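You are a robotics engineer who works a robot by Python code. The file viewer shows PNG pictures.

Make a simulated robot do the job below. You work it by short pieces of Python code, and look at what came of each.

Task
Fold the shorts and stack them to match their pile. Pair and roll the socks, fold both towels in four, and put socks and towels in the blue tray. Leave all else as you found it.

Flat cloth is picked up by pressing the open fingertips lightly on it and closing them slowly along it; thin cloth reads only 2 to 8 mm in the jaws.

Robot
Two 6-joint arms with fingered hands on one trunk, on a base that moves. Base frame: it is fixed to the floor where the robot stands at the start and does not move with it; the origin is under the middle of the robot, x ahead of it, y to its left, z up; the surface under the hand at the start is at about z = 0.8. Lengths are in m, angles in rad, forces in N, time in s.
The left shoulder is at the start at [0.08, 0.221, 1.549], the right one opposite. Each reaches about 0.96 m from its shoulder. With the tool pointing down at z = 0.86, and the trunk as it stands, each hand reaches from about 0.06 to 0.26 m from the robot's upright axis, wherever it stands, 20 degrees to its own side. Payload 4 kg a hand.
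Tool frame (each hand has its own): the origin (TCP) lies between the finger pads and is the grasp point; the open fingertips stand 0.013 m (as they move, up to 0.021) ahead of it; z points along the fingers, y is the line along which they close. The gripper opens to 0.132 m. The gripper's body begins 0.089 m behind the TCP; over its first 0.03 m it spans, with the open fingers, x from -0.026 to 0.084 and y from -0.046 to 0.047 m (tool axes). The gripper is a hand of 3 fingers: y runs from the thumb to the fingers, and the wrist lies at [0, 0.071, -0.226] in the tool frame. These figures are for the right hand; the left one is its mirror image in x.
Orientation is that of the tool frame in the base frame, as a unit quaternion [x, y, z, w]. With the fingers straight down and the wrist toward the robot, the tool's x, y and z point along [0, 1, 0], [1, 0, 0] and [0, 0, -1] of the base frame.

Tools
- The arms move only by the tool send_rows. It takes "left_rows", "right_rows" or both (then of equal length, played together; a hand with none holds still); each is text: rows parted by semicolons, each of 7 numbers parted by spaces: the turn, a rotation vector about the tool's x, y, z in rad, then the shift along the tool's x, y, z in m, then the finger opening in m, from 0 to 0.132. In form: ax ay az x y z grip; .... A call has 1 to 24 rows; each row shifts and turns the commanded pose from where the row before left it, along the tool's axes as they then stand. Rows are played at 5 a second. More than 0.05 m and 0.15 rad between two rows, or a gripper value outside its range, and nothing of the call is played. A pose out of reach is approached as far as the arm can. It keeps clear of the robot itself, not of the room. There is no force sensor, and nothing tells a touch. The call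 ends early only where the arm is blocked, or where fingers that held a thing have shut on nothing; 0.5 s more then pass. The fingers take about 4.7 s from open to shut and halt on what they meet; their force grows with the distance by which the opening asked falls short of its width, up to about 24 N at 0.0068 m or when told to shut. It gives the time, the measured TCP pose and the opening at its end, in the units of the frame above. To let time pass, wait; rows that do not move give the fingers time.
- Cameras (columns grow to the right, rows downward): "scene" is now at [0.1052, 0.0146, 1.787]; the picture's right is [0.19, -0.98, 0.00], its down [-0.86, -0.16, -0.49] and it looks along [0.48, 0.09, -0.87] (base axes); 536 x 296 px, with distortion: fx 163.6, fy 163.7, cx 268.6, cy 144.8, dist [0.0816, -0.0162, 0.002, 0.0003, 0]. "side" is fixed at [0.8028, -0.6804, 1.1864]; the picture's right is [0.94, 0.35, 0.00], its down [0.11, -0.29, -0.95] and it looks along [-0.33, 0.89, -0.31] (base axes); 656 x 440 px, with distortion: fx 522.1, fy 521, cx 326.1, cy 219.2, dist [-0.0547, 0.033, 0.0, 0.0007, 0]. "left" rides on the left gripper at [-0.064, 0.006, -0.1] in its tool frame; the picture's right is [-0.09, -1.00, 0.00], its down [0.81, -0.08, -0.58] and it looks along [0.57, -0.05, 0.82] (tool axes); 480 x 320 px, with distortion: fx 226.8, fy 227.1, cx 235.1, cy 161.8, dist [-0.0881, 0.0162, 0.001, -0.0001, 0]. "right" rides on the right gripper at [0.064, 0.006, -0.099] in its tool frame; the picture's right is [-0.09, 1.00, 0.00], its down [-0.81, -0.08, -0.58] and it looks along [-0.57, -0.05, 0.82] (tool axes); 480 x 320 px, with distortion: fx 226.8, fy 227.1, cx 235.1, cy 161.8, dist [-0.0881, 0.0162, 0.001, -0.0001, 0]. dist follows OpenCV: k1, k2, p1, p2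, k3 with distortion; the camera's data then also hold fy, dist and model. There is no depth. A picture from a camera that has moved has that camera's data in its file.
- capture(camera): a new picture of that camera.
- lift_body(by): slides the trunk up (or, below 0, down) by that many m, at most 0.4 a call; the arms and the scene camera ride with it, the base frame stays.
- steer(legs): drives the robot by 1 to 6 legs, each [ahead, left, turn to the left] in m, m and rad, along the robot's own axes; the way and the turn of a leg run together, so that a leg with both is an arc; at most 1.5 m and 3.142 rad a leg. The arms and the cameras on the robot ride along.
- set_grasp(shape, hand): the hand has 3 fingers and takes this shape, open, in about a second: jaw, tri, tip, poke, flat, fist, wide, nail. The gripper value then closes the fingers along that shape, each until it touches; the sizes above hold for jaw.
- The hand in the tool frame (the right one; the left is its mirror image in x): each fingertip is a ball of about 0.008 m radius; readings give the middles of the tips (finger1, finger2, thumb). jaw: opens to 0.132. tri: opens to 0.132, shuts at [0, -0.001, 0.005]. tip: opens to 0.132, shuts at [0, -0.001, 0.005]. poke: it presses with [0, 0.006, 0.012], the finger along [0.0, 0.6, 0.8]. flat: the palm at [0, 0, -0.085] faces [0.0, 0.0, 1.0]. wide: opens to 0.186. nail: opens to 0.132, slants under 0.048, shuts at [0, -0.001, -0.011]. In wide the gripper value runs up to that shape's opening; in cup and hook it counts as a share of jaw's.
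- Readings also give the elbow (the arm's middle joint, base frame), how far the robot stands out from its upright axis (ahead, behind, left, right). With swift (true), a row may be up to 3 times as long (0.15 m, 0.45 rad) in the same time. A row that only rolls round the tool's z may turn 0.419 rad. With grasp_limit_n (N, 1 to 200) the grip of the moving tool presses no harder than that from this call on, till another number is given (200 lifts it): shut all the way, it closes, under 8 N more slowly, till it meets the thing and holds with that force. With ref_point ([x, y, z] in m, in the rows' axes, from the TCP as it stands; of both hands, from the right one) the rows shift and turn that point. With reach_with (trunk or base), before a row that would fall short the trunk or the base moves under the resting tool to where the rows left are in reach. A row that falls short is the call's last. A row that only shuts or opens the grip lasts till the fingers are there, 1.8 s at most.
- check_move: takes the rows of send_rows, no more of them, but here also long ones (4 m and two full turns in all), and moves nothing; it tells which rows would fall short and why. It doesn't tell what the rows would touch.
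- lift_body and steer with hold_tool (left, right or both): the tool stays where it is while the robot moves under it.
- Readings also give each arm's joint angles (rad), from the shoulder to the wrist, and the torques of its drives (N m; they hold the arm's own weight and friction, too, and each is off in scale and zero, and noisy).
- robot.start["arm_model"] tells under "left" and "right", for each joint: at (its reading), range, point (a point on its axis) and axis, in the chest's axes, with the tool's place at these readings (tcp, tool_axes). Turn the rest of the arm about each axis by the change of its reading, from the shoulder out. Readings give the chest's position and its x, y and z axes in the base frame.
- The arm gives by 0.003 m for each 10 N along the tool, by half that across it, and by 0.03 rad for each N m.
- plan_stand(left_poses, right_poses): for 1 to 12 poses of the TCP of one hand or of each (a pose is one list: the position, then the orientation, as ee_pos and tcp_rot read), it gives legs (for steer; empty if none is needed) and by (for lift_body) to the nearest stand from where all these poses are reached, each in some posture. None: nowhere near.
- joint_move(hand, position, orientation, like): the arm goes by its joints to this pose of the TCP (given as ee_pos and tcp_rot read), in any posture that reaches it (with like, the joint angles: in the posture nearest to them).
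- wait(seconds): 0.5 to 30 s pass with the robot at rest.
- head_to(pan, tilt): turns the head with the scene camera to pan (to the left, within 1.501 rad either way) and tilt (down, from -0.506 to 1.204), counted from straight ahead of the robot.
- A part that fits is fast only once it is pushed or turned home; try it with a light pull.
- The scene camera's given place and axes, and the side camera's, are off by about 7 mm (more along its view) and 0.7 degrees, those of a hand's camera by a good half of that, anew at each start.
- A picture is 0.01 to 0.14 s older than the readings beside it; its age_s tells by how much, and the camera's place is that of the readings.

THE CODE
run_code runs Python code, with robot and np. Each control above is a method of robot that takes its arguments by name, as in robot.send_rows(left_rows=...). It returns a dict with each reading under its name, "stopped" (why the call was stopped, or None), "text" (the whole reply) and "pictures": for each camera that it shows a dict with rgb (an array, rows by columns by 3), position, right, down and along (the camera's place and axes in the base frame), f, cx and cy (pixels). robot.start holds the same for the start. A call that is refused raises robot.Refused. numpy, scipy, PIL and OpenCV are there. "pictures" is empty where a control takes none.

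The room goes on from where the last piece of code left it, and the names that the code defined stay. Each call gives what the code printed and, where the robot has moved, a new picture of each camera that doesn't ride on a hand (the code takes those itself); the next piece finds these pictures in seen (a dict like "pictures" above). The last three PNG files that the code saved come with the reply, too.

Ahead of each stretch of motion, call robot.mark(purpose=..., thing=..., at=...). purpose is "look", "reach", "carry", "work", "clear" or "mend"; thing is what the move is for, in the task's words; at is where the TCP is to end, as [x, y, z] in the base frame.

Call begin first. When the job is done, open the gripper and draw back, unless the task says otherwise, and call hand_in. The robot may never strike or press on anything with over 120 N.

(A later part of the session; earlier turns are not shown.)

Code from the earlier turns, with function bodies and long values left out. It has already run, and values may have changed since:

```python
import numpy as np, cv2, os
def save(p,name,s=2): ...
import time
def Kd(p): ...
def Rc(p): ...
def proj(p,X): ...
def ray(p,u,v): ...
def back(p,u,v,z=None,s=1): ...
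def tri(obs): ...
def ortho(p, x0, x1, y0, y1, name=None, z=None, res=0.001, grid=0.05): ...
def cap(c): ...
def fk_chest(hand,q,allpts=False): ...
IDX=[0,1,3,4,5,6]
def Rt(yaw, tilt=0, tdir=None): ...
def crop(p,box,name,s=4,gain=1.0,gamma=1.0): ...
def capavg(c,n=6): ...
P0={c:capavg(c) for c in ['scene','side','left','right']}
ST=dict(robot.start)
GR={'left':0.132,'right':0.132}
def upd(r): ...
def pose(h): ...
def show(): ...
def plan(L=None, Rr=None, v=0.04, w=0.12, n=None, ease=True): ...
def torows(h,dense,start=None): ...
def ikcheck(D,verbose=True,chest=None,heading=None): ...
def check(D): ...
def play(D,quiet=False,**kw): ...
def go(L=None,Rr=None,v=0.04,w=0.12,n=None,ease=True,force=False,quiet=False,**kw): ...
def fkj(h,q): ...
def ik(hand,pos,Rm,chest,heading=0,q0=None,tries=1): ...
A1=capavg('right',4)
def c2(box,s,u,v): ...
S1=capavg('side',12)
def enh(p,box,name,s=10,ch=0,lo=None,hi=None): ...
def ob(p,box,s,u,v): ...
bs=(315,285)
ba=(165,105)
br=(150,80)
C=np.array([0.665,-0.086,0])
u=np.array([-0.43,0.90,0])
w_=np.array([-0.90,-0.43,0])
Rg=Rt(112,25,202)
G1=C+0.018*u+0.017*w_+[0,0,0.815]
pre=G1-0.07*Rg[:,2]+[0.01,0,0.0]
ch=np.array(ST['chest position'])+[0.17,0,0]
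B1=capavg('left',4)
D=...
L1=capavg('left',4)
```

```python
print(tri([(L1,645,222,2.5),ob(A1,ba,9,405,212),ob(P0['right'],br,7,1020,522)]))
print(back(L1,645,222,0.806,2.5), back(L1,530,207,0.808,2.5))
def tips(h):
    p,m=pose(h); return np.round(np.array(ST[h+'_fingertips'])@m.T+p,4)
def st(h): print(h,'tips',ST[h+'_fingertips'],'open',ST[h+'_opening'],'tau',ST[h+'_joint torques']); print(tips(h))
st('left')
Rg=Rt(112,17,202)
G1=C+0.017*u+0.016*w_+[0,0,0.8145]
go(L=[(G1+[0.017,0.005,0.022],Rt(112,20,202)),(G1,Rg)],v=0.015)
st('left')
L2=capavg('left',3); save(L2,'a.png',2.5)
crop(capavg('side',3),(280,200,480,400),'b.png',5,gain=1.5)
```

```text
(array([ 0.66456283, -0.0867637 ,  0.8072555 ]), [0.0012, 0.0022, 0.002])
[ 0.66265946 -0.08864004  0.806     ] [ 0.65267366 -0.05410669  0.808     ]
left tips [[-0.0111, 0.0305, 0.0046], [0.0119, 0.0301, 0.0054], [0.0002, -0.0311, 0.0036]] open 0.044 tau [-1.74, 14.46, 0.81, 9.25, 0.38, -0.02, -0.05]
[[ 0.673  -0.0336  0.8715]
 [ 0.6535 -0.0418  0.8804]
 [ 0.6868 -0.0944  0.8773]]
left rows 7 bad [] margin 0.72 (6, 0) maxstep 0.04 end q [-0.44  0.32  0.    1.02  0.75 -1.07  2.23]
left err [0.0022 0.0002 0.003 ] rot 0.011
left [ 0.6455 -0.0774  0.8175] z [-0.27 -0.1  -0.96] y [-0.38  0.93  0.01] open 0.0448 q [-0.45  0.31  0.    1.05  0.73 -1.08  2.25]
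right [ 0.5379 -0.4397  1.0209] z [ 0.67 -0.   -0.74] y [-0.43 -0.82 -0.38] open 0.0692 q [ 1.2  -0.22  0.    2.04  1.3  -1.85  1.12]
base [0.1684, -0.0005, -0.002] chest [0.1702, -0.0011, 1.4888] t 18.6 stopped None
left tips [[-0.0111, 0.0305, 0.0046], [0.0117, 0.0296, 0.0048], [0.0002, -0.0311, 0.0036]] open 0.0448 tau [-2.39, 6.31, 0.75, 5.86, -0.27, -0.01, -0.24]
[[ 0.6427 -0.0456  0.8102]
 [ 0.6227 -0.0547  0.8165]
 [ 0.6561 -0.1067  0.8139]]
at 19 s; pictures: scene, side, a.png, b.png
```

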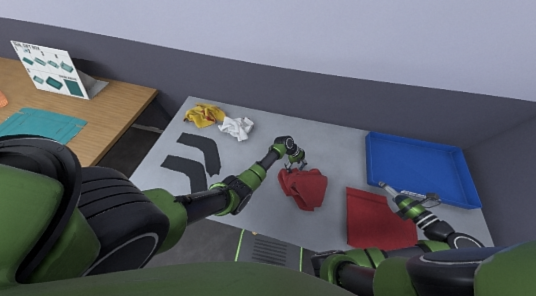

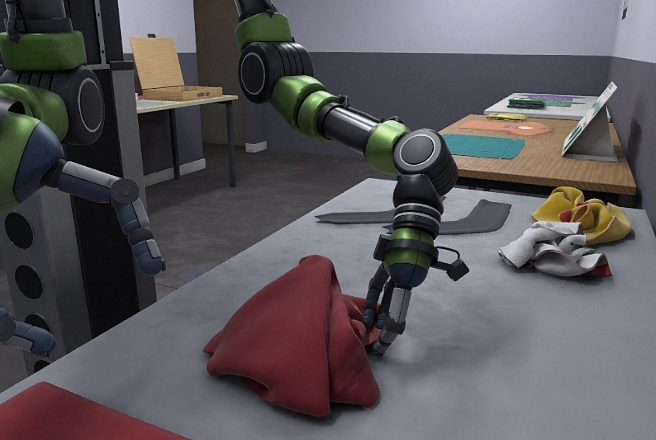

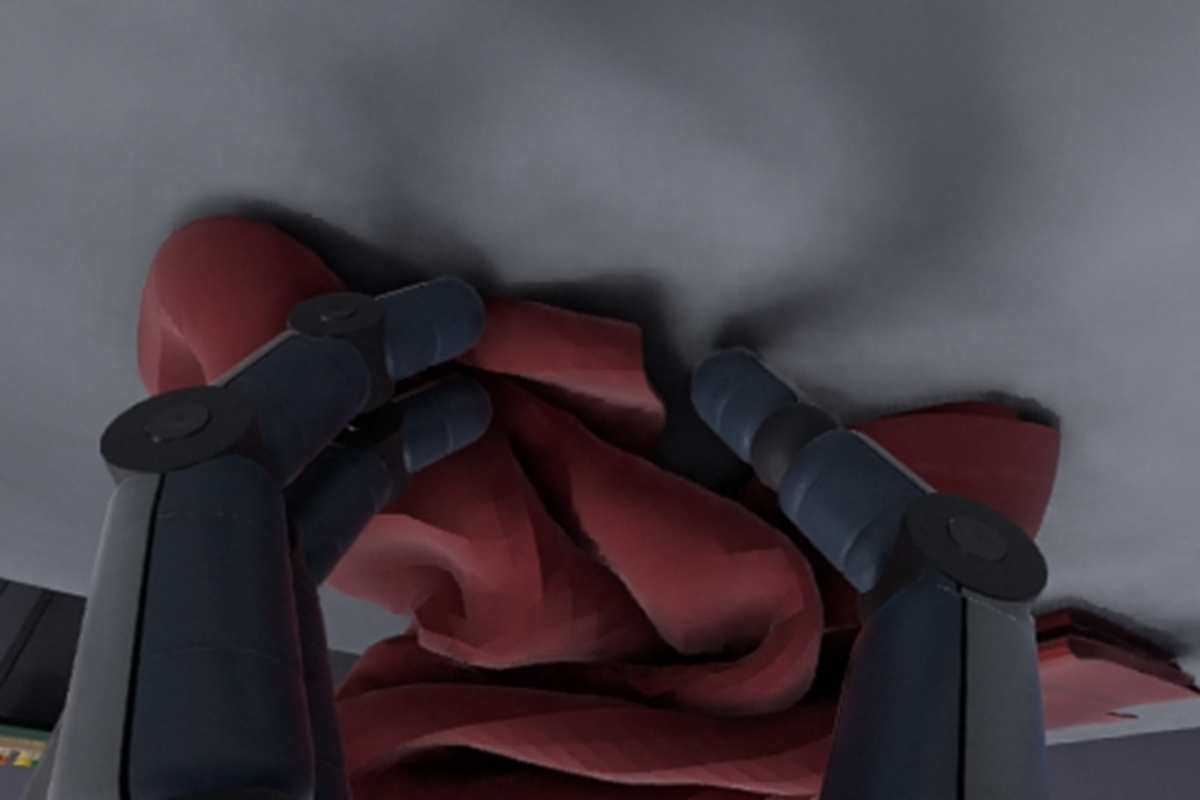

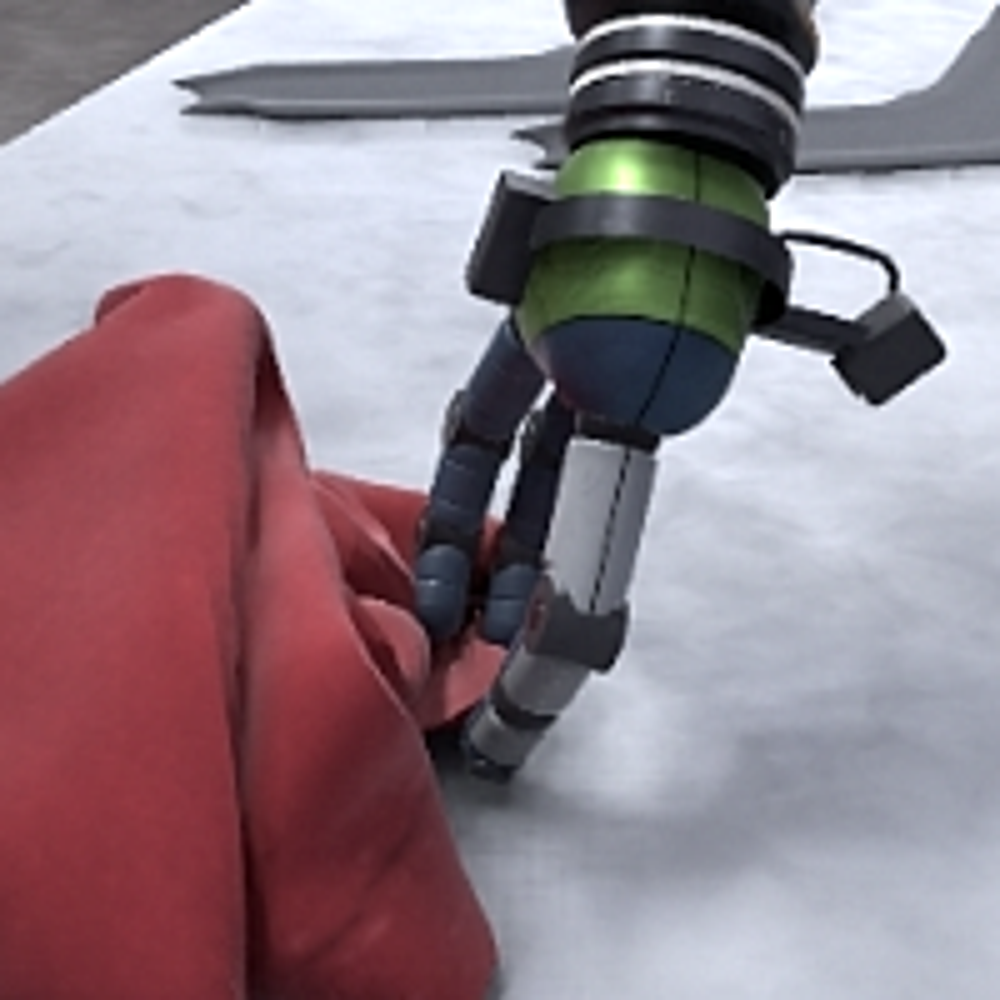

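```python
def grip(L=None,Rr=None,steps=None,**kw):
    a={}
    n=max(len(np.atleast_1d(x)) for x in (L,Rr) if x is not None)
    for h,g in (('left',L),('right',Rr)):
        if g is None: continue
        g=list(np.atleast_1d(g)); g=g+[g[-1]]*(n-len(g))
        a[h+'_rows']=';'.join('0 0 0 0 0 0 %.4f'%x for x in g); GR[h]=float(g[-1])
    r=upd(robot.send_rows(**a,**kw))
    if r['stopped']: print('STOPPED',r['stopped'])
    return r
grip(L=[0.02,0.0]); show(); st('left')
L2=capavg('left',3); save(L2,'a.png',2.5)
crop(capavg('side',3),(280,200,480,400),'b.png',5,gain=1.5)
```

```text
left [ 0.6432 -0.077   0.8149] z [-0.27 -0.11 -0.96] y [-0.38  0.93  0.  ] open 0.0136 q [-0.45  0.3   0.    1.05  0.74 -1.07  2.24]
right [ 0.5378 -0.4398  1.0212] z [ 0.67 -0.   -0.74] y [-0.43 -0.82 -0.38] open 0.0692 q [ 1.2  -0.22  0.    2.04  1.3  -1.85  1.12]
base [0.1684, -0.0006, -0.002] chest [0.1704, -0.0011, 1.4886] t 21.3 stopped None
left tips [[-0.0122, 0.011, 0.0015], [0.012, 0.0078, 0.0024], [0.0005, -0.0038, -0.0008]] open 0.0136 tau [-1.61, 10.31, 0.62, 8.21, 0.16, 0.28, -0.22]
[[ 0.6495 -0.0626  0.81  ]
 [ 0.629  -0.0744  0.8161]
 [ 0.6444 -0.0806  0.8158]]
at 21 s; pictures: scene, side, a.png, b.png
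```

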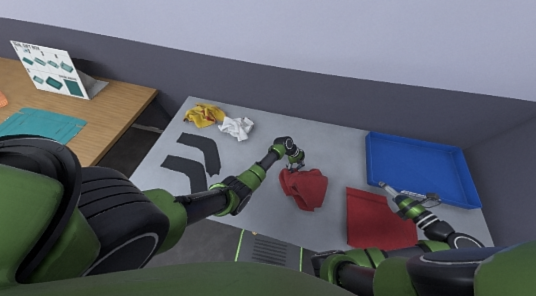

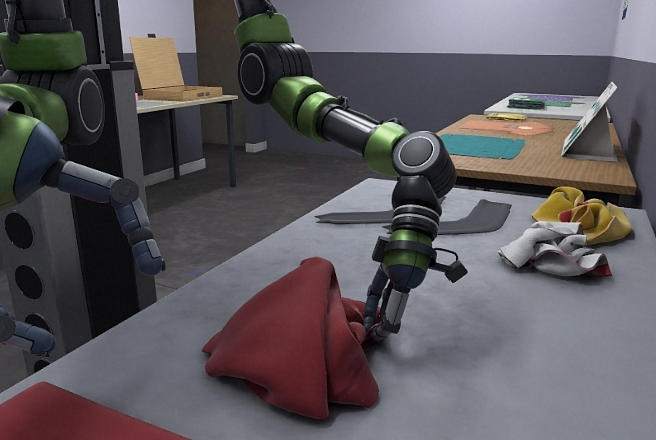

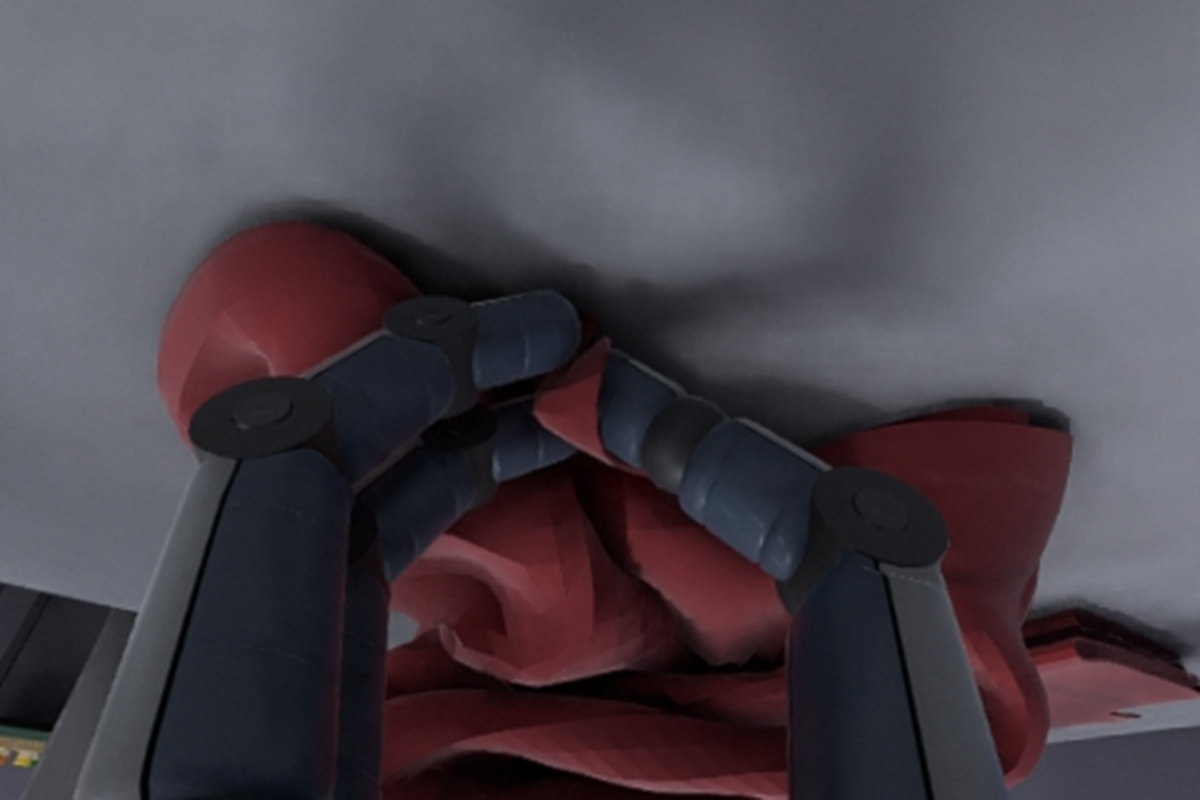

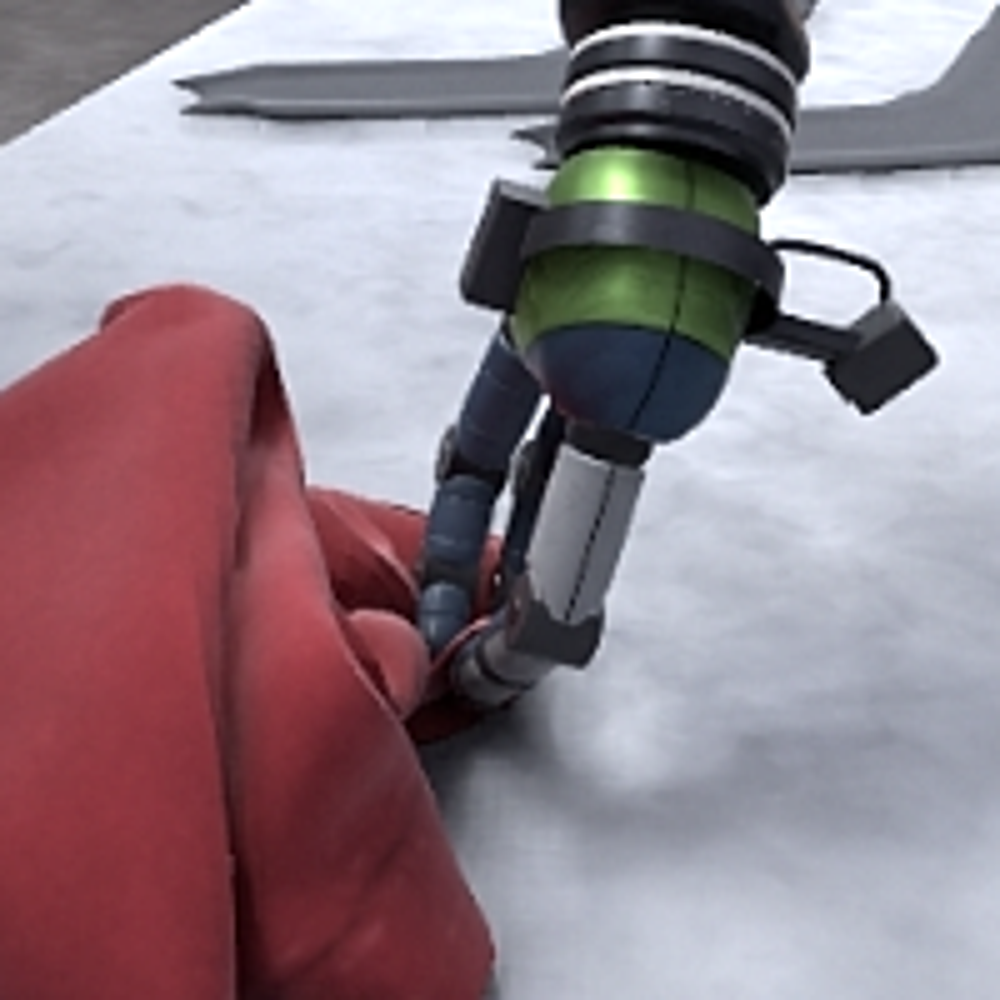

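```python
for end,Re in [([0.66,0.04,1.33],Rt(115,60,-15)),([0.66,0.04,1.40],Rt(115,70,-15)),([0.66,0.04,1.40],Rt(130,70,-10))]:
    D=plan(L=[([0.665,-0.07,0.87],Rt(112,8,202)),([0.675,-0.03,1.05],Rt(115,20,0)),(end,Re)],v=[0.02,0.035,0.04])
    ikcheck(D)
check(D)
```

```text
left rows 17 bad [(14, 0.003), (15, 0.036), (16, 0.052)] margin 0.00 (3, 14) maxstep 0.15 end q [-0.31 -0.    0.    2.57  0.51 -1.18  2.2 ]
left rows 19 bad [(15, 0.017), (16, 0.045), (17, 0.071), (18, 0.083)] margin 0.00 (3, 15) maxstep 0.15 end q [-0.31  0.08  0.    2.57  0.51 -1.16  2.17]
left rows 19 bad [(15, 0.018), (16, 0.047), (17, 0.074), (18, 0.086)] margin 0.00 (3, 15) maxstep 0.15 end q [-0.45  0.04  0.    2.57  0.19 -1.01  2.41]
left hand would fall short: row 16, 17, 18, 19 (row 16: joint 3 at its end (1 is at the shoulder); short by 0.034 m and 0.087 rad; the last pose is in reach with the trunk moved by -0.25 m; with reach_with the robot looks for a place from which the rows are in reach)
left fingertips at the last pose, as now bent (base frame): [[0.663, 0.057, 1.397], [0.656, 0.037, 1.385], [0.659, 0.039, 1.401]]
at 21 s; pictures: scene, side
```

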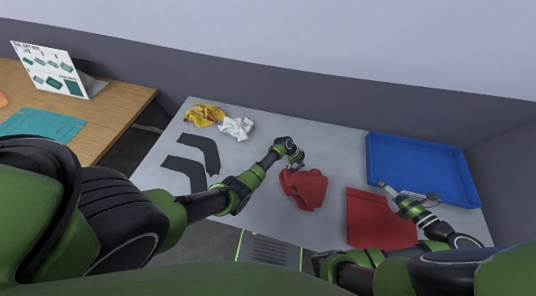

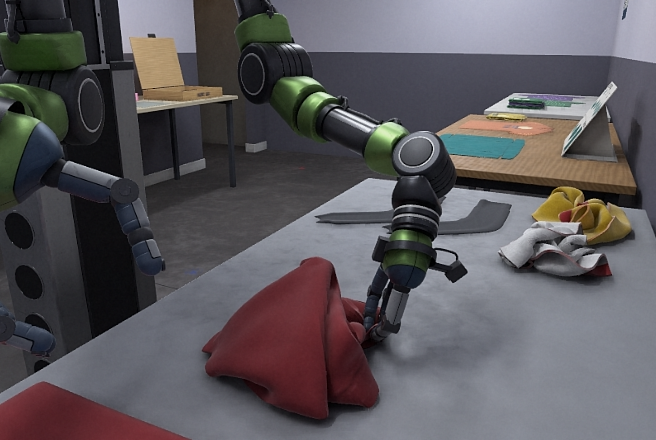

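```python
for end,Re in [([0.76,0.02,1.36],Rt(120,55,-15)),([0.76,0.02,1.42],Rt(120,62,-15)),([0.78,0.02,1.42],Rt(120,62,-15))]:
    D=plan(L=[([0.665,-0.07,0.87],Rt(112,8,202)),([0.70,-0.03,1.05],Rt(115,20,0)),(end,Re)],v=[0.02,0.035,0.04])
    ok=ikcheck(D)
    if ok and end[2]>1.4: break
check(D)
if ok:
    robot.mark(purpose='work',thing='shorts: lift by the waistband corner to open them',at=end)
    play(D); st('left')
    H={c:capavg(c,3) for c in ['scene','side','left','right']}
    save(H['left'],'a.png',2); save(H['scene'],'b.png',2.5); save(H['side'],'c.png',2)
```

```text
left rows 18 bad [] margin 0.18 (3, 17) maxstep 0.13 end q [-0.29  0.35  0.    2.38  0.47 -1.27  2.34]
left rows 19 bad [] margin 0.15 (3, 18) maxstep 0.14 end q [-0.29  0.43  0.    2.42  0.47 -1.27  2.34]
every row is in reach
left fingertips at the last pose, as now bent (base frame): [[0.765, 0.037, 1.418], [0.754, 0.019, 1.405], [0.759, 0.019, 1.421]]
left err [-0.0005  0.0015 -0.0015] rot 0.005
left [0.7595 0.0215 1.4185] z [ 0.85 -0.23 -0.47] y [-0.14  0.77 -0.63] open 0.004 q [-0.29  0.43  0.    2.44  0.46 -1.28  2.35]
right [ 0.5381 -0.4397  1.021 ] z [ 0.67 -0.   -0.74] y [-0.43 -0.82 -0.38] open 0.0692 q [ 1.2  -0.22  0.    2.04  1.3  -1.85  1.12]
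base [0.1684, -0.0006, -0.002] chest [0.1713, -0.0011, 1.4886] t 25.8 stopped None
left tips [[-0.012, 0.0102, 0.0029], [0.0115, 0.0057, 0.0044], [0.0003, -0.0033, 0.0008]] open 0.004 tau [-1.71, 13.64, 1.06, 6.9, -0.12, 1.63, -0.38]
[[0.7666 0.0358 1.4182]
 [0.7566 0.018  1.4057]
 [0.7605 0.0186 1.42  ]]
at 26 s; pictures: scene, side, a.png, b.png, c.png
```

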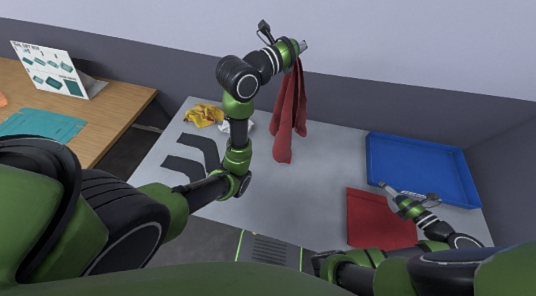

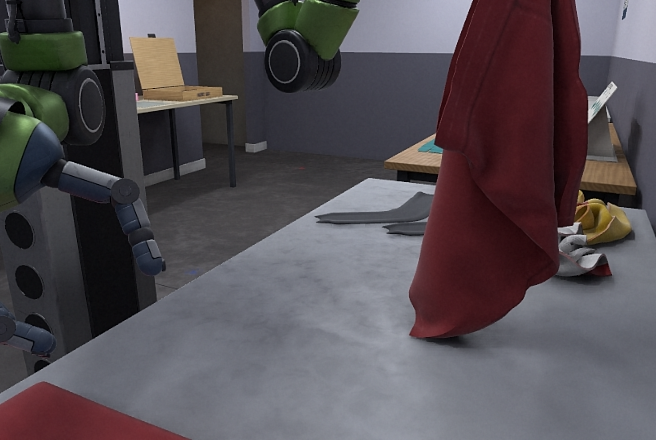

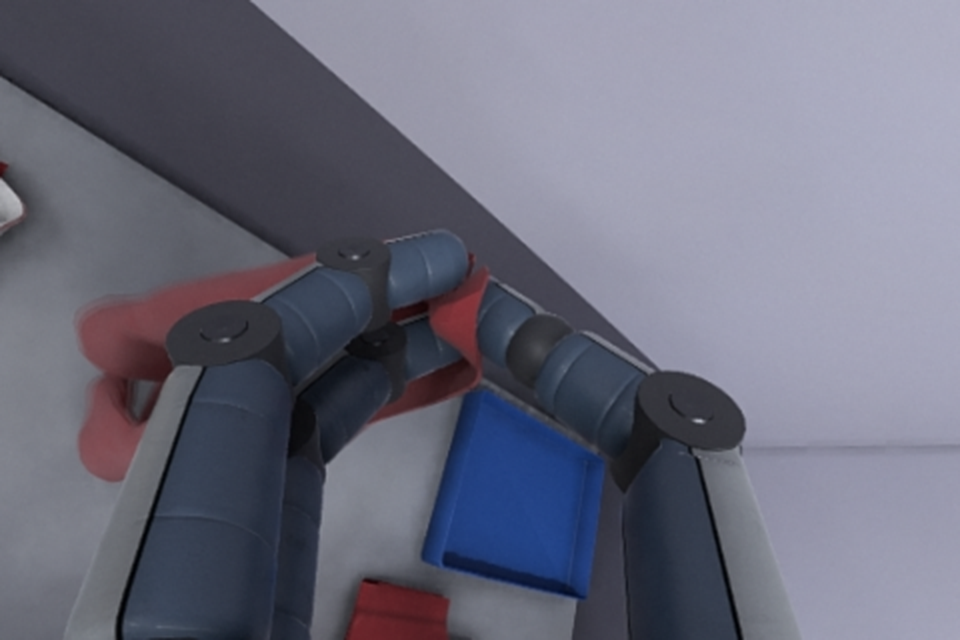

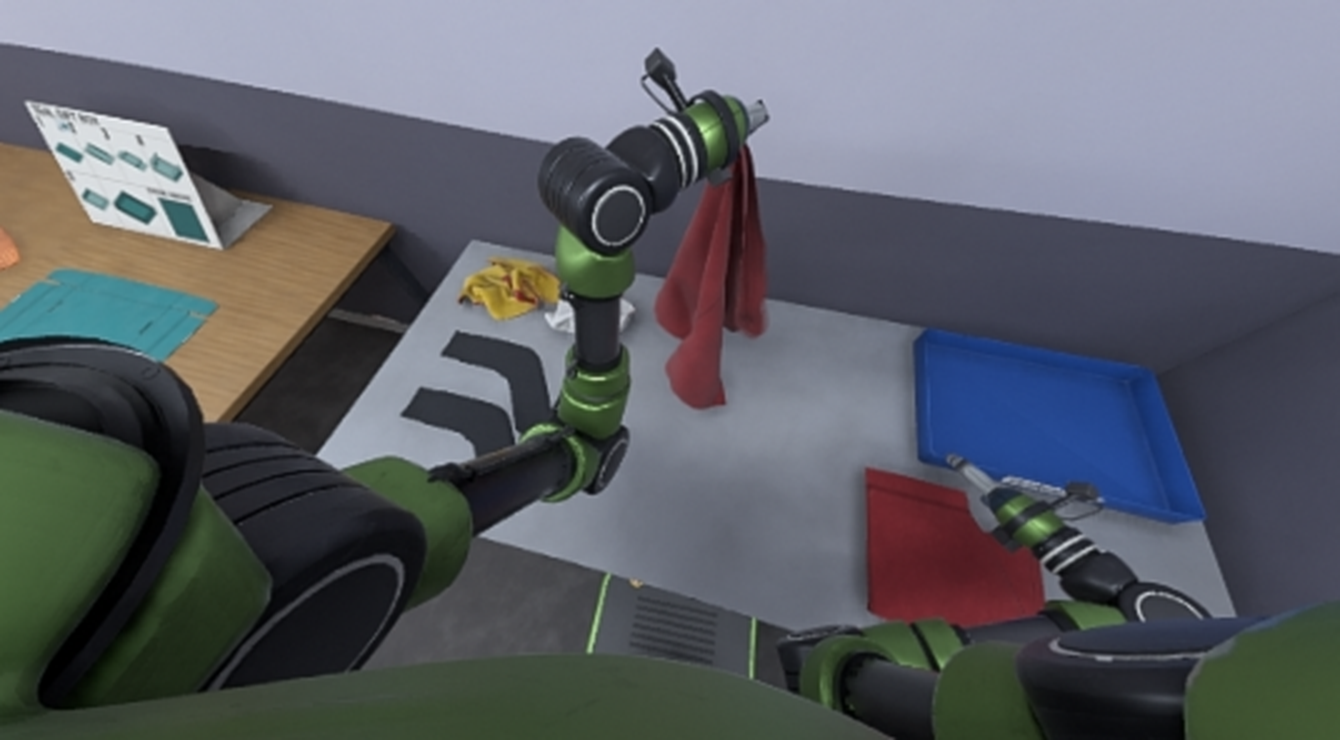

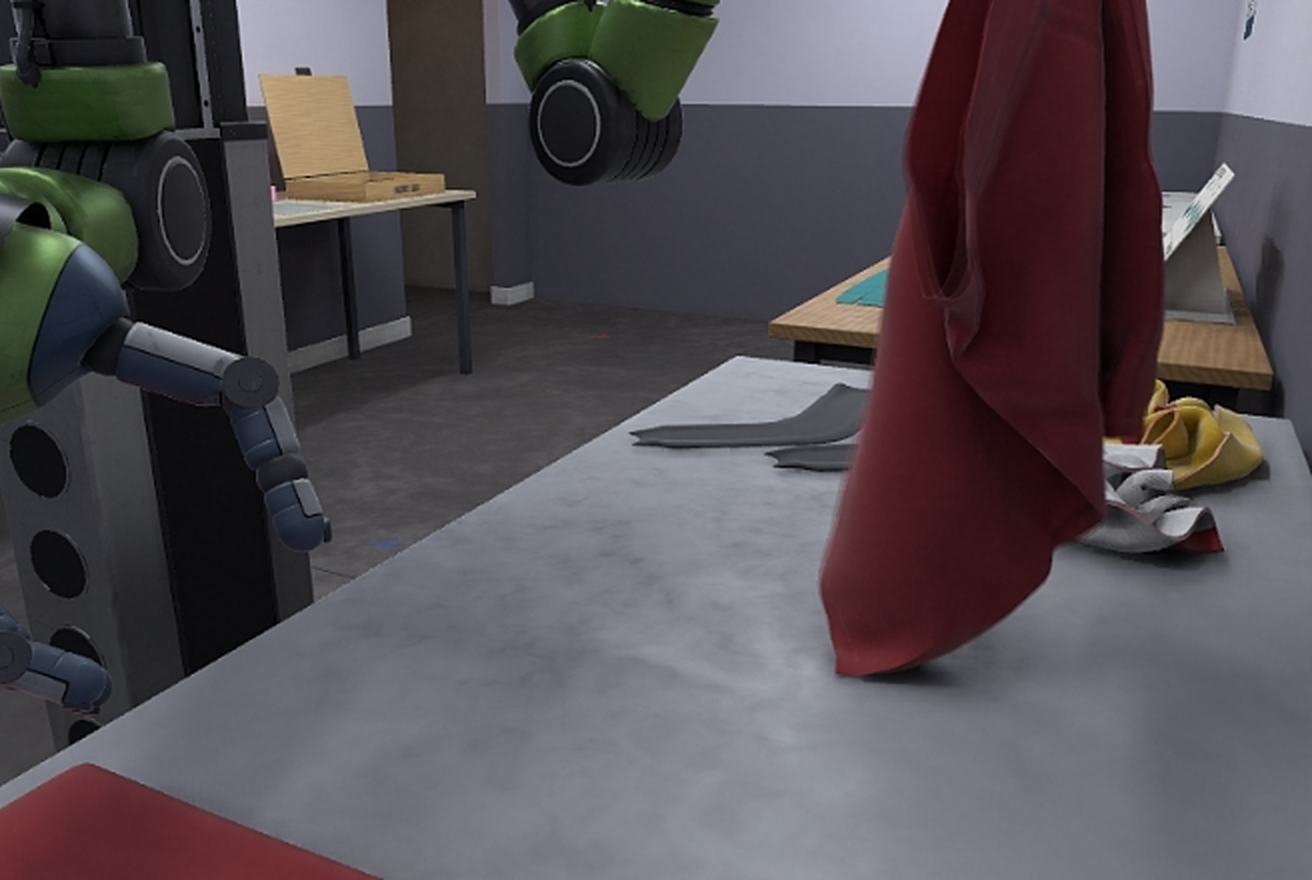

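```python
time.sleep(2)
a=cap('side'); time.sleep(1); b=cap('side'); print(np.abs(a['rgb'].astype(int)-b['rgb'])[0:340,400:600].mean())
H={c:capavg(c,4) for c in ['scene','side','left','right']}
crop(H['side'],(390,0,610,350),'a.png',3.5,gain=1.9)
crop(H['scene'],(250,40,330,175),'b.png',9,gain=1.5)
save(H['right'],'c.png',2)
```

```text
3.303936274509804
at 30 s; pictures: a.png, b.png, c.png
```

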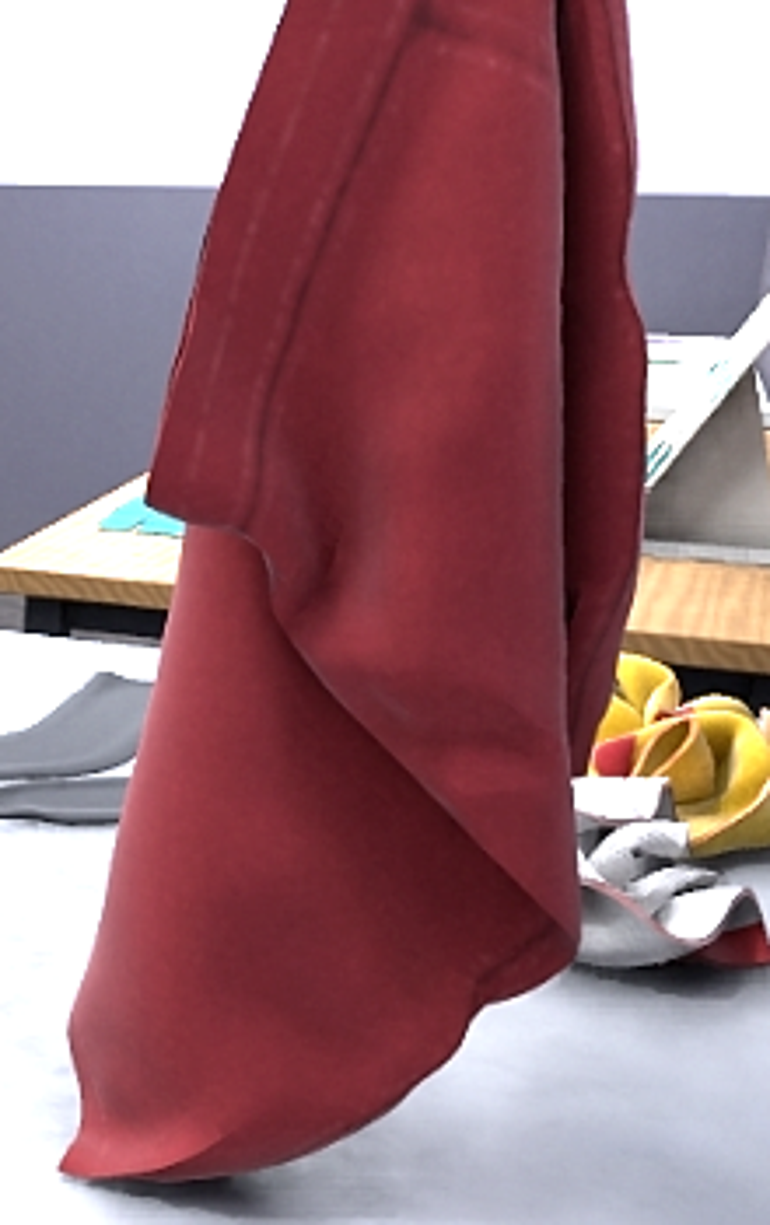

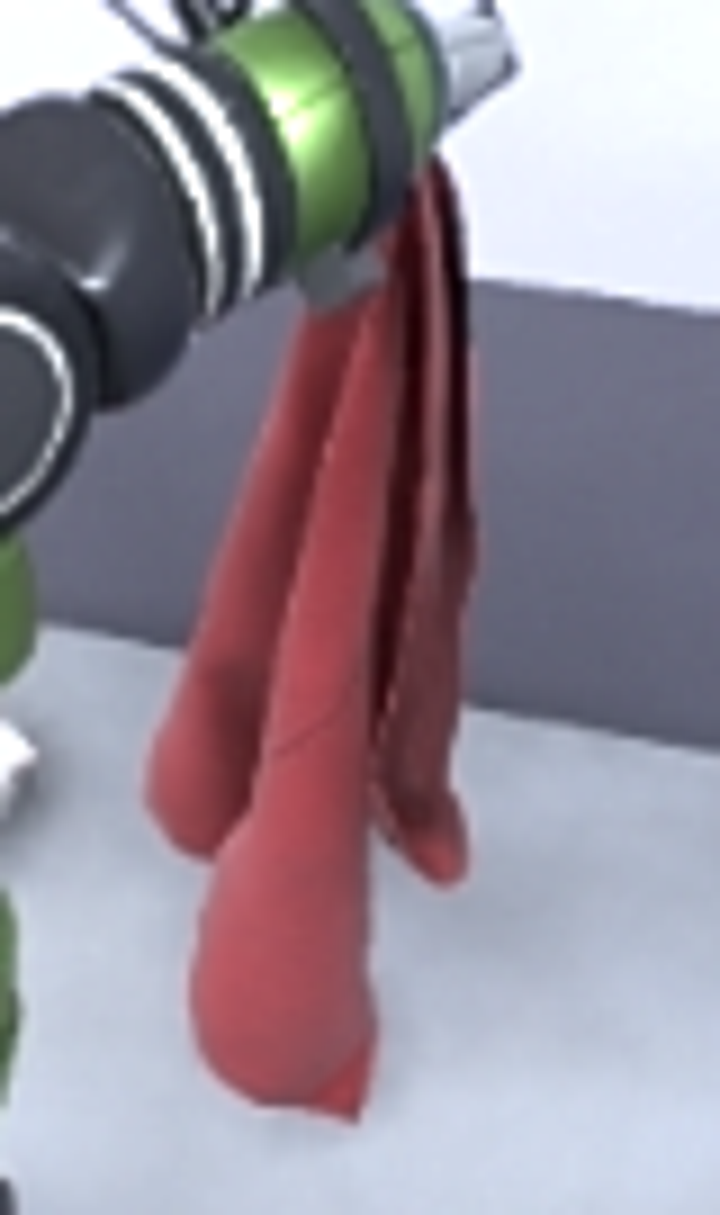

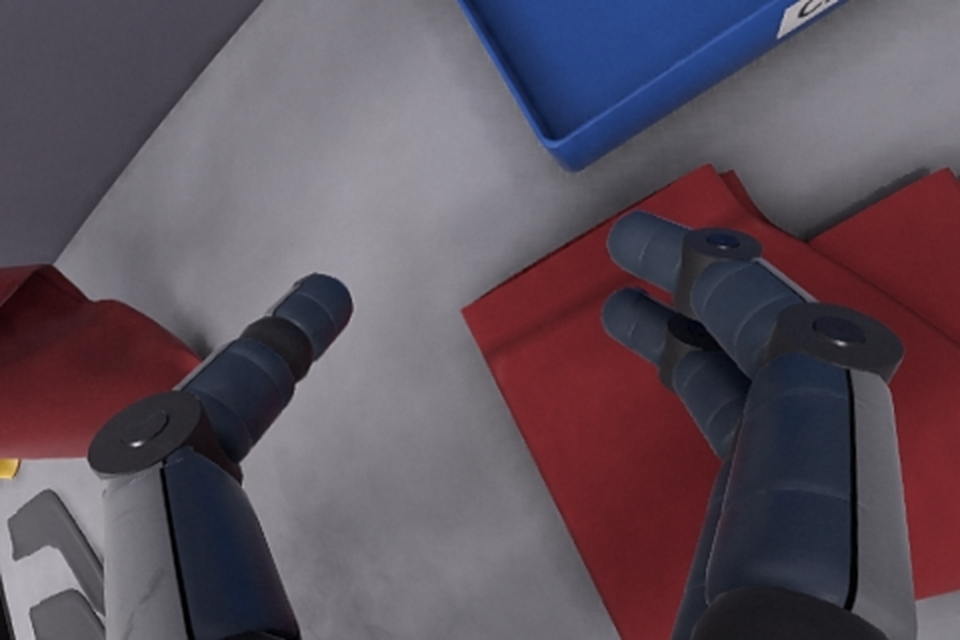

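```python
o1=ob(H['side'],(390,0),3.5,147,503)
r_=ray(H['side'],o1[1],o1[2]); 
for t in np.arange(0.6,0.78,0.02):
    X=H['side']['position']+t*r_; uv=proj(H['scene'],X)[0]
    print(round(t,2),np.round(X,3),np.round((uv-[250,40]+.5)*9), round(np.linalg.norm(X-pose('left')[0]),3))
print(tri([o1,ob(H['scene'],(250,40),9,372,780)]))
print('low',tri([ob(H['side'],(390,0),3.5,60,1170),ob(H['scene'],(250,40),9,357,1120)]))
print('far',tri([ob(H['side'],(390,0),3.5,578,955),ob(H['scene'],(250,40),9,445,882)]))
def Rzy(z,y):
    z=np.array(z,float); z/=np.linalg.norm(z); y=np.array(y,float); y-=z*(y@z); y/=np.linalg.norm(y)
    return np.array([np.cross(y,z),y,z]).T
ch=np.array(ST['chest position'])
for z in [(1,0,-0.2),(1,0,-0.6),(1,0,-1),(1,0.3,-0.6),(1,0.3,0.2)]:
    print(z,ik('right',[0.72,-0.01,1.06],Rzy(z,(0,-1,0)),ch,tries=6))
```

```text
0.6 [ 0.71  -0.097  1.084] [538. 863.] 0.358
0.62 [ 0.707 -0.077  1.08 ] [498. 865.] 0.356
0.64 [ 0.704 -0.058  1.077] [459. 868.] 0.355
0.66 [ 0.701 -0.038  1.074] [420. 870.] 0.355
0.68 [ 0.698 -0.019  1.07 ] [381. 873.] 0.356
0.7 [6.950e-01 1.000e-03 1.067e+00] [343. 876.] 0.358
0.72 [0.692 0.02  1.063] [305. 878.] 0.362
0.74 [0.689 0.04  1.06 ] [267. 881.] 0.366
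0.76 [0.686 0.059 1.056] [230. 883.] 0.371
0.78 [0.683 0.079 1.053] [193. 885.] 0.378
(array([ 0.71679733, -0.01166752,  1.0837683 ]), [0.0243, 0.0243])
low (array([ 0.67902549, -0.03699307,  0.79930654]), [0.0046, 0.0046])
far (array([ 0.83385042, -0.06451802,  0.91744608]), [0.0307, 0.0307])
(1, 0, -0.2) (array([-0.51391029, -0.2473293 ,  0.        ,  1.89157312,  0.70555775,
       -0.29868625,  0.98697835]), 5.320817216802702e-05)
(1, 0, -0.6) (array([-0.47019192, -0.16669196,  0.        ,  2.02994237,  0.41114033,
       -0.76146895,  1.51097587]), 1.5667410086004252e-05)
(1, 0, -1) (array([-0.42542428, -0.05564494,  0.        ,  2.050191  ,  0.42195672,
       -1.08588898,  1.68368091]), 1.7593159690880673e-05)
(1, 0.3, -0.6) (array([-0.28521412, -0.1729917 ,  0.        ,  1.99827322,  0.93772819,
       -0.91767415,  1.06904065]), 6.01144486433136e-05)
(1, 0.3, 0.2) (array([-0.28284031, -0.20664808,  0.        ,  1.6125078 ,  1.90935215,
       -0.75776417, -0.5229776 ]), 1.927944377066691e-06)
at 30 s; pictures: none, as the robot has not moved
```

```python
Rg=Rzy((1,0.15,-0.4),(0,-1,0))
tgt=np.array([0.715,-0.015,1.085])
pre=tgt-0.11*Rg[:,2]
D=plan(Rr=[(pre,Rg,0.06)])
ok=ikcheck(D); check(D)
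if ok:
    robot.mark(purpose='reach',thing='second waistband corner of the shorts',at=[float(x) for x in tgt])
    play(D)
    H={c:cap(c) for c in ['side','right','scene']}
    crop(H['side'],(300,0,610,350),'a.png',3.5,gain=1.9)
    crop(H['right'],(0,0,480,320),'c.png',2.5,gain=1.5)
```

```text
right rows 12 bad [] margin 0.17 (3, 8) maxstep 0.23 end q [-0.5  -0.5   0.    2.36  0.62 -0.66  1.25]
right hand would fall short: row 4, 5, 6, 7, 8, 9, 10, 11, 12 (row 4: the arm would meet the robot's body; short by 0.028 m and 0.052 rad; another posture of the arm reaches the last pose; with reach_with the robot looks for a place from which the rows are in reach)
right fingertips at the last pose, as now bent (base frame): [[0.628, -0.072, 1.131], [0.62, -0.072, 1.109], [0.612, 0.014, 1.125]]
right err [-0.057  -0.3062 -0.0788] rot 0.596
left [0.7597 0.0216 1.4182] z [ 0.85 -0.23 -0.47] y [-0.14  0.77 -0.63] open 0.004 q [-0.29  0.43  0.    2.44  0.46 -1.28  2.35]
right [ 0.5568 -0.3364  1.0467] z [ 0.75  0.01 -0.66] y [-0.28 -0.9  -0.33] open 0.0676 q [ 1.   -0.45  0.    2.24  1.3  -1.71  0.97]
base [0.1684, -0.0006, -0.002] chest [0.1713, -0.0008, 1.4886] t 32.8 stopped None
at 33 s; pictures: scene, side, a.png, c.png
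```

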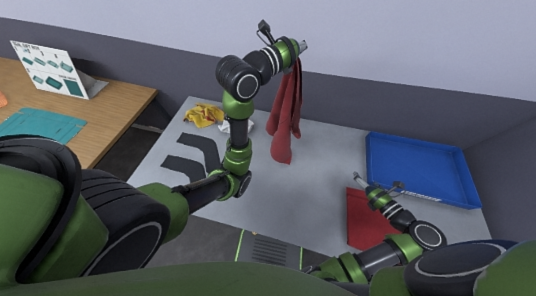

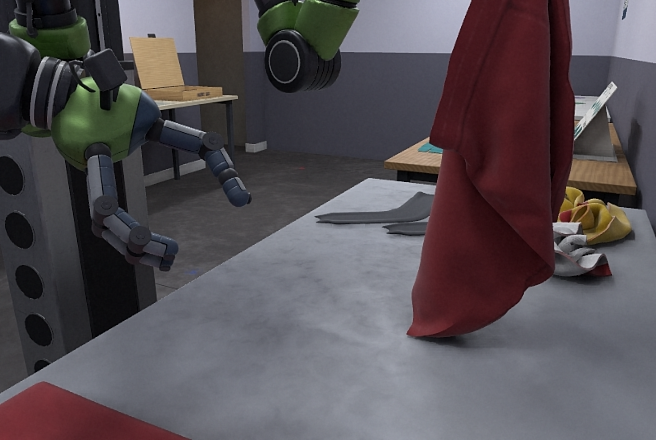

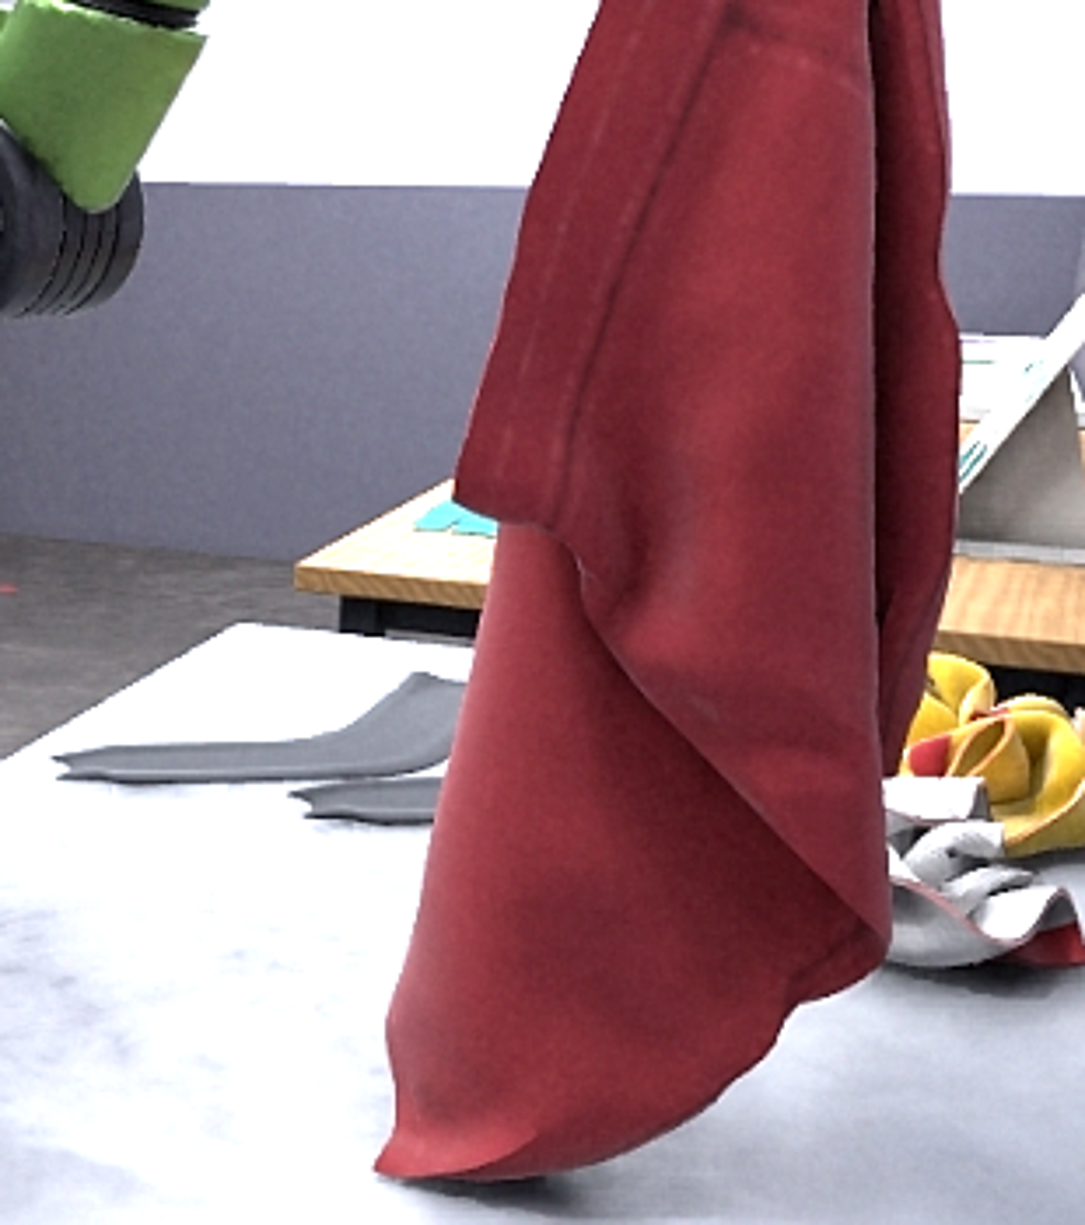

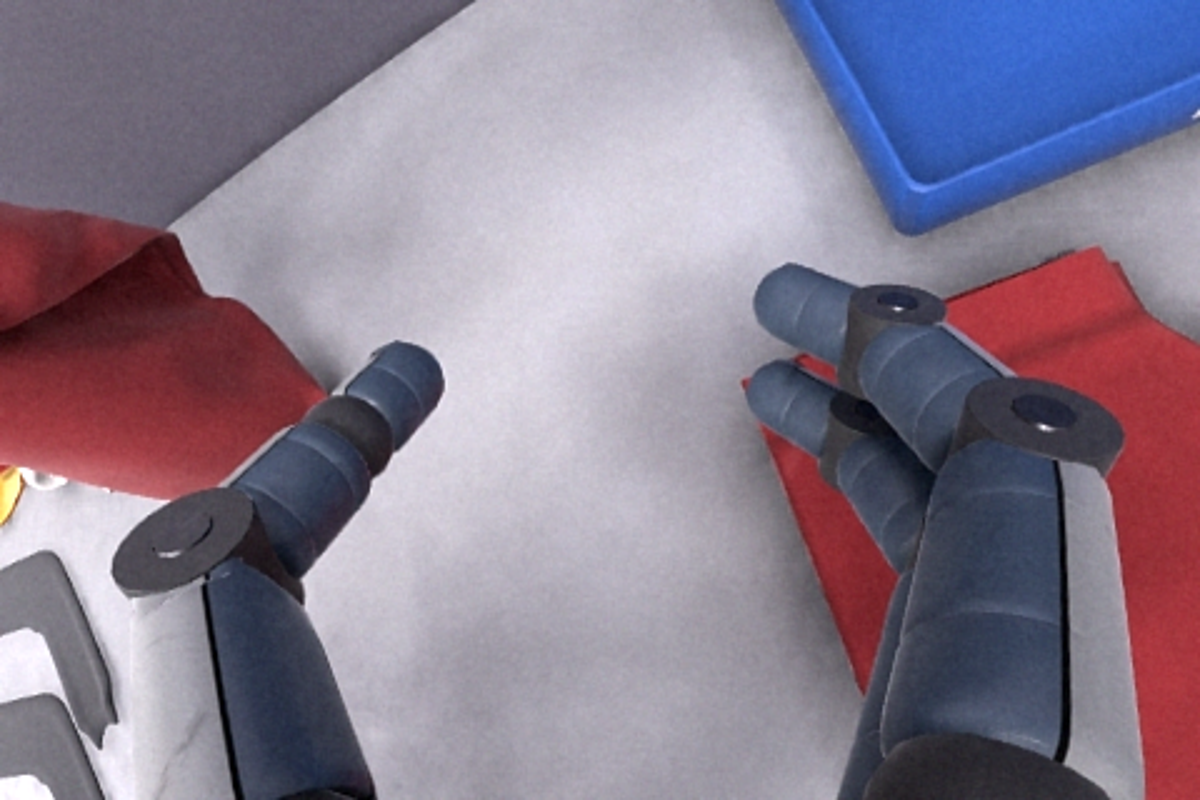

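```python
def check(D,verbose=True):
    # robot's own check; long paths are thinned to 24 rows
    N=len(next(iter(D.values()))); idx=np.unique(np.linspace(0,N-1,min(N,24)).round().astype(int))
    kw={h+'_rows':';'.join(torows(h,[d[i] for i in idx])) for h,d in D.items()}
    t=robot.check_move(**kw)['text']; ok='every row is in reach' in t
    if verbose and not ok: print('\n'.join(l for l in t.split('\n') if 'fingertips' not in l)[:900])
    elif verbose: print('check ok')
    return ok
def go(L=None,Rr=None,v=0.04,w=0.12,n=None,ease=True,force=False,quiet=False,**kw):
    D=plan(L,Rr,v,w,n,ease)
    a=ikcheck(D,verbose=not quiet); b=check(D)
    if not b and not force: raise Exception('not in reach')
    return play(D,quiet=quiet,**kw)
Rg=Rzy((1,0.15,-0.6),(0,-1,0))
pre=tgt-0.10*Rg[:,2]
D=plan(Rr=[([0.635,-0.25,1.08],Rzy((1,0.05,-0.85),(-0.2,-1,-0.2))),([0.635,-0.12,1.12],Rzy((1,0.1,-0.7),(0,-1,0))),(pre,Rg,0.06)])
ikcheck(D); ok=check(D)
if ok:
    play(D)
    H={c:cap(c) for c in ['side','right','scene']}
    crop(H['side'],(300,0,610,350),'a.png',3.5,gain=1.9)
    crop(H['right'],(0,0,480,320),'c.png',2.5,gain=1.5)
```

```text
right rows 10 bad [] margin 0.13 (3, 7) maxstep 0.19 end q [-0.45 -0.37  0.    2.41  0.54 -0.94  1.48]
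right hand would fall short: row 1, 2, 3, 4, 5, 6, 7, 8, 9, 10 (row 1: the arm would meet the robot's body; short by 0.021 m and 0.035 rad; another posture of the arm reaches the last pose; with reach_with the robot looks for a place from which the rows are in reach)
at 35 s; pictures: scene, side
```

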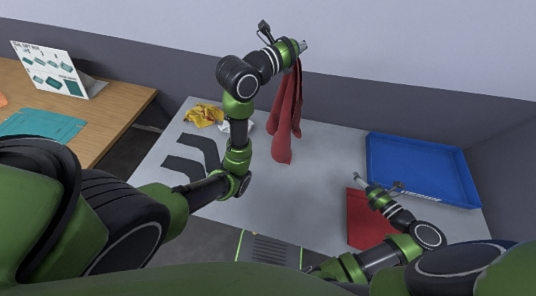

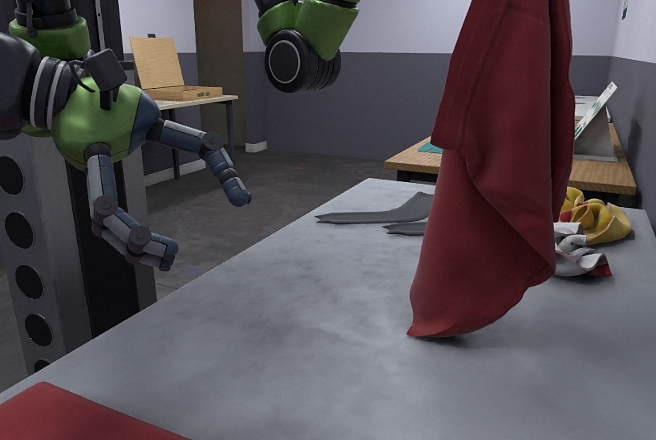

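```python
import re, json
def _ft(h,row):
    t=robot.check_move(**{h+'_rows':row+' %.4f'%GR[h]})['text']
    m=re.search(h+r' fingertips at the last pose.*?: (\[\[.*?\]\])',t); return np.array(json.loads(m.group(1))),t
a,t=_ft('right','0 0 0 0 0 0'); print(t); print(tips('right'))
a,t=_ft('left','0 0 0 0 0 0'); print(t); print(tips('left'))
```

```text
every row is in reach
right fingertips at the last pose, as now bent (base frame): [[0.556, -0.38, 1.037], [0.542, -0.369, 1.021], [0.572, -0.298, 1.058]]
[[ 0.5564 -0.3798  1.037 ]
 [ 0.5411 -0.3686  1.022 ]
 [ 0.5726 -0.2974  1.0587]]
every row is in reach
left fingertips at the last pose, as now bent (base frame): [[0.766, 0.036, 1.418], [0.756, 0.018, 1.405], [0.761, 0.019, 1.42]]
[[0.7668 0.0359 1.4179]
 [0.7568 0.0181 1.4054]
 [0.7607 0.0187 1.4197]]
at 35 s; pictures: scene, side
```

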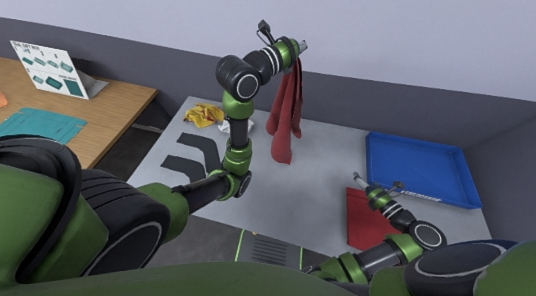

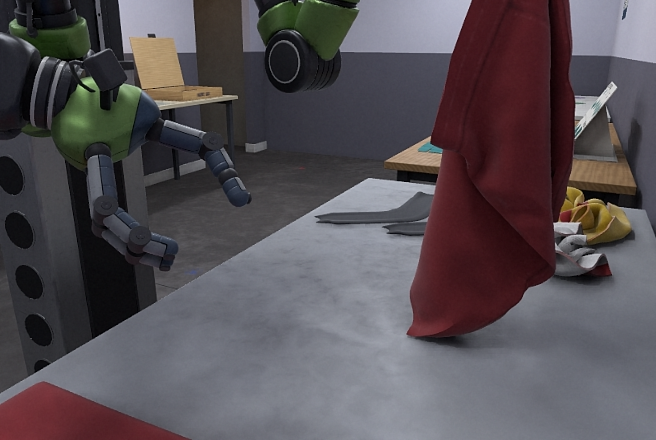

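```python
def qs(D,h,chest=None,heading=None):
    ch=np.array(chest if chest is not None else ST['chest position']); hd=ST['robot x, y, heading'][2] if heading is None else heading; q=np.array(ST[h+'_joint angles']); o=[]
    for a,b,g in D[h]:
        q,e=ik(h,a,b,ch,hd,q0=q); o.append(np.r_[q[IDX],e])
    return np.round(np.array(o),2)
Rg=Rzy((1,0.3,-0.75),(0.15,-1,0))
pre=tgt-0.10*Rg[:,2]
D=plan(Rr=[([0.62,-0.31,1.05],Rzy((1,0.1,-1.0),(-0.2,-1,-0.2))),([0.655,-0.17,1.10],Rzy((1,0.25,-0.9),(0.1,-1,0))),(pre,Rg,0.06)])
print(qs(D,'right')); ok=check(D)
if ok:
    play(D)
    H={c:cap(c) for c in ['side','right','scene']}
    crop(H['side'],(300,0,610,350),'a.png',3.5,gain=1.9)
    crop(H['right'],(0,0,480,320),'c.png',2.5,gain=1.5)
```

```text
[[ 0.89 -0.4   2.22  1.26 -1.66  1.01  0.  ]
 [ 0.74 -0.31  2.19  1.2  -1.64  1.07  0.  ]
 [ 0.64 -0.28  2.19  1.16 -1.63  1.07  0.  ]
 [ 0.54 -0.27  2.21  1.13 -1.61  1.07  0.  ]
 [ 0.42 -0.27  2.25  1.09 -1.58  1.09  0.  ]
 [ 0.29 -0.26  2.29  1.04 -1.56  1.12  0.  ]
 [ 0.18 -0.26  2.32  1.   -1.52  1.15  0.  ]
 [ 0.06 -0.27  2.36  0.95 -1.44  1.2   0.  ]
 [-0.07 -0.28  2.38  0.89 -1.36  1.26  0.  ]
 [-0.2  -0.28  2.41  0.81 -1.28  1.33  0.  ]
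 [-0.27 -0.28  2.42  0.77 -1.25  1.36  0.  ]]
right hand would fall short: row 1, 2, 3, 4, 5, 6, 7, 8, 9, 10, 11 (row 1: the arm would meet the robot's body; short by 0.012 m and 0.035 rad; another posture of the arm reaches the last pose; with reach_with the robot looks for a place from which the rows are in reach)
at 35 s; pictures: scene, side
```

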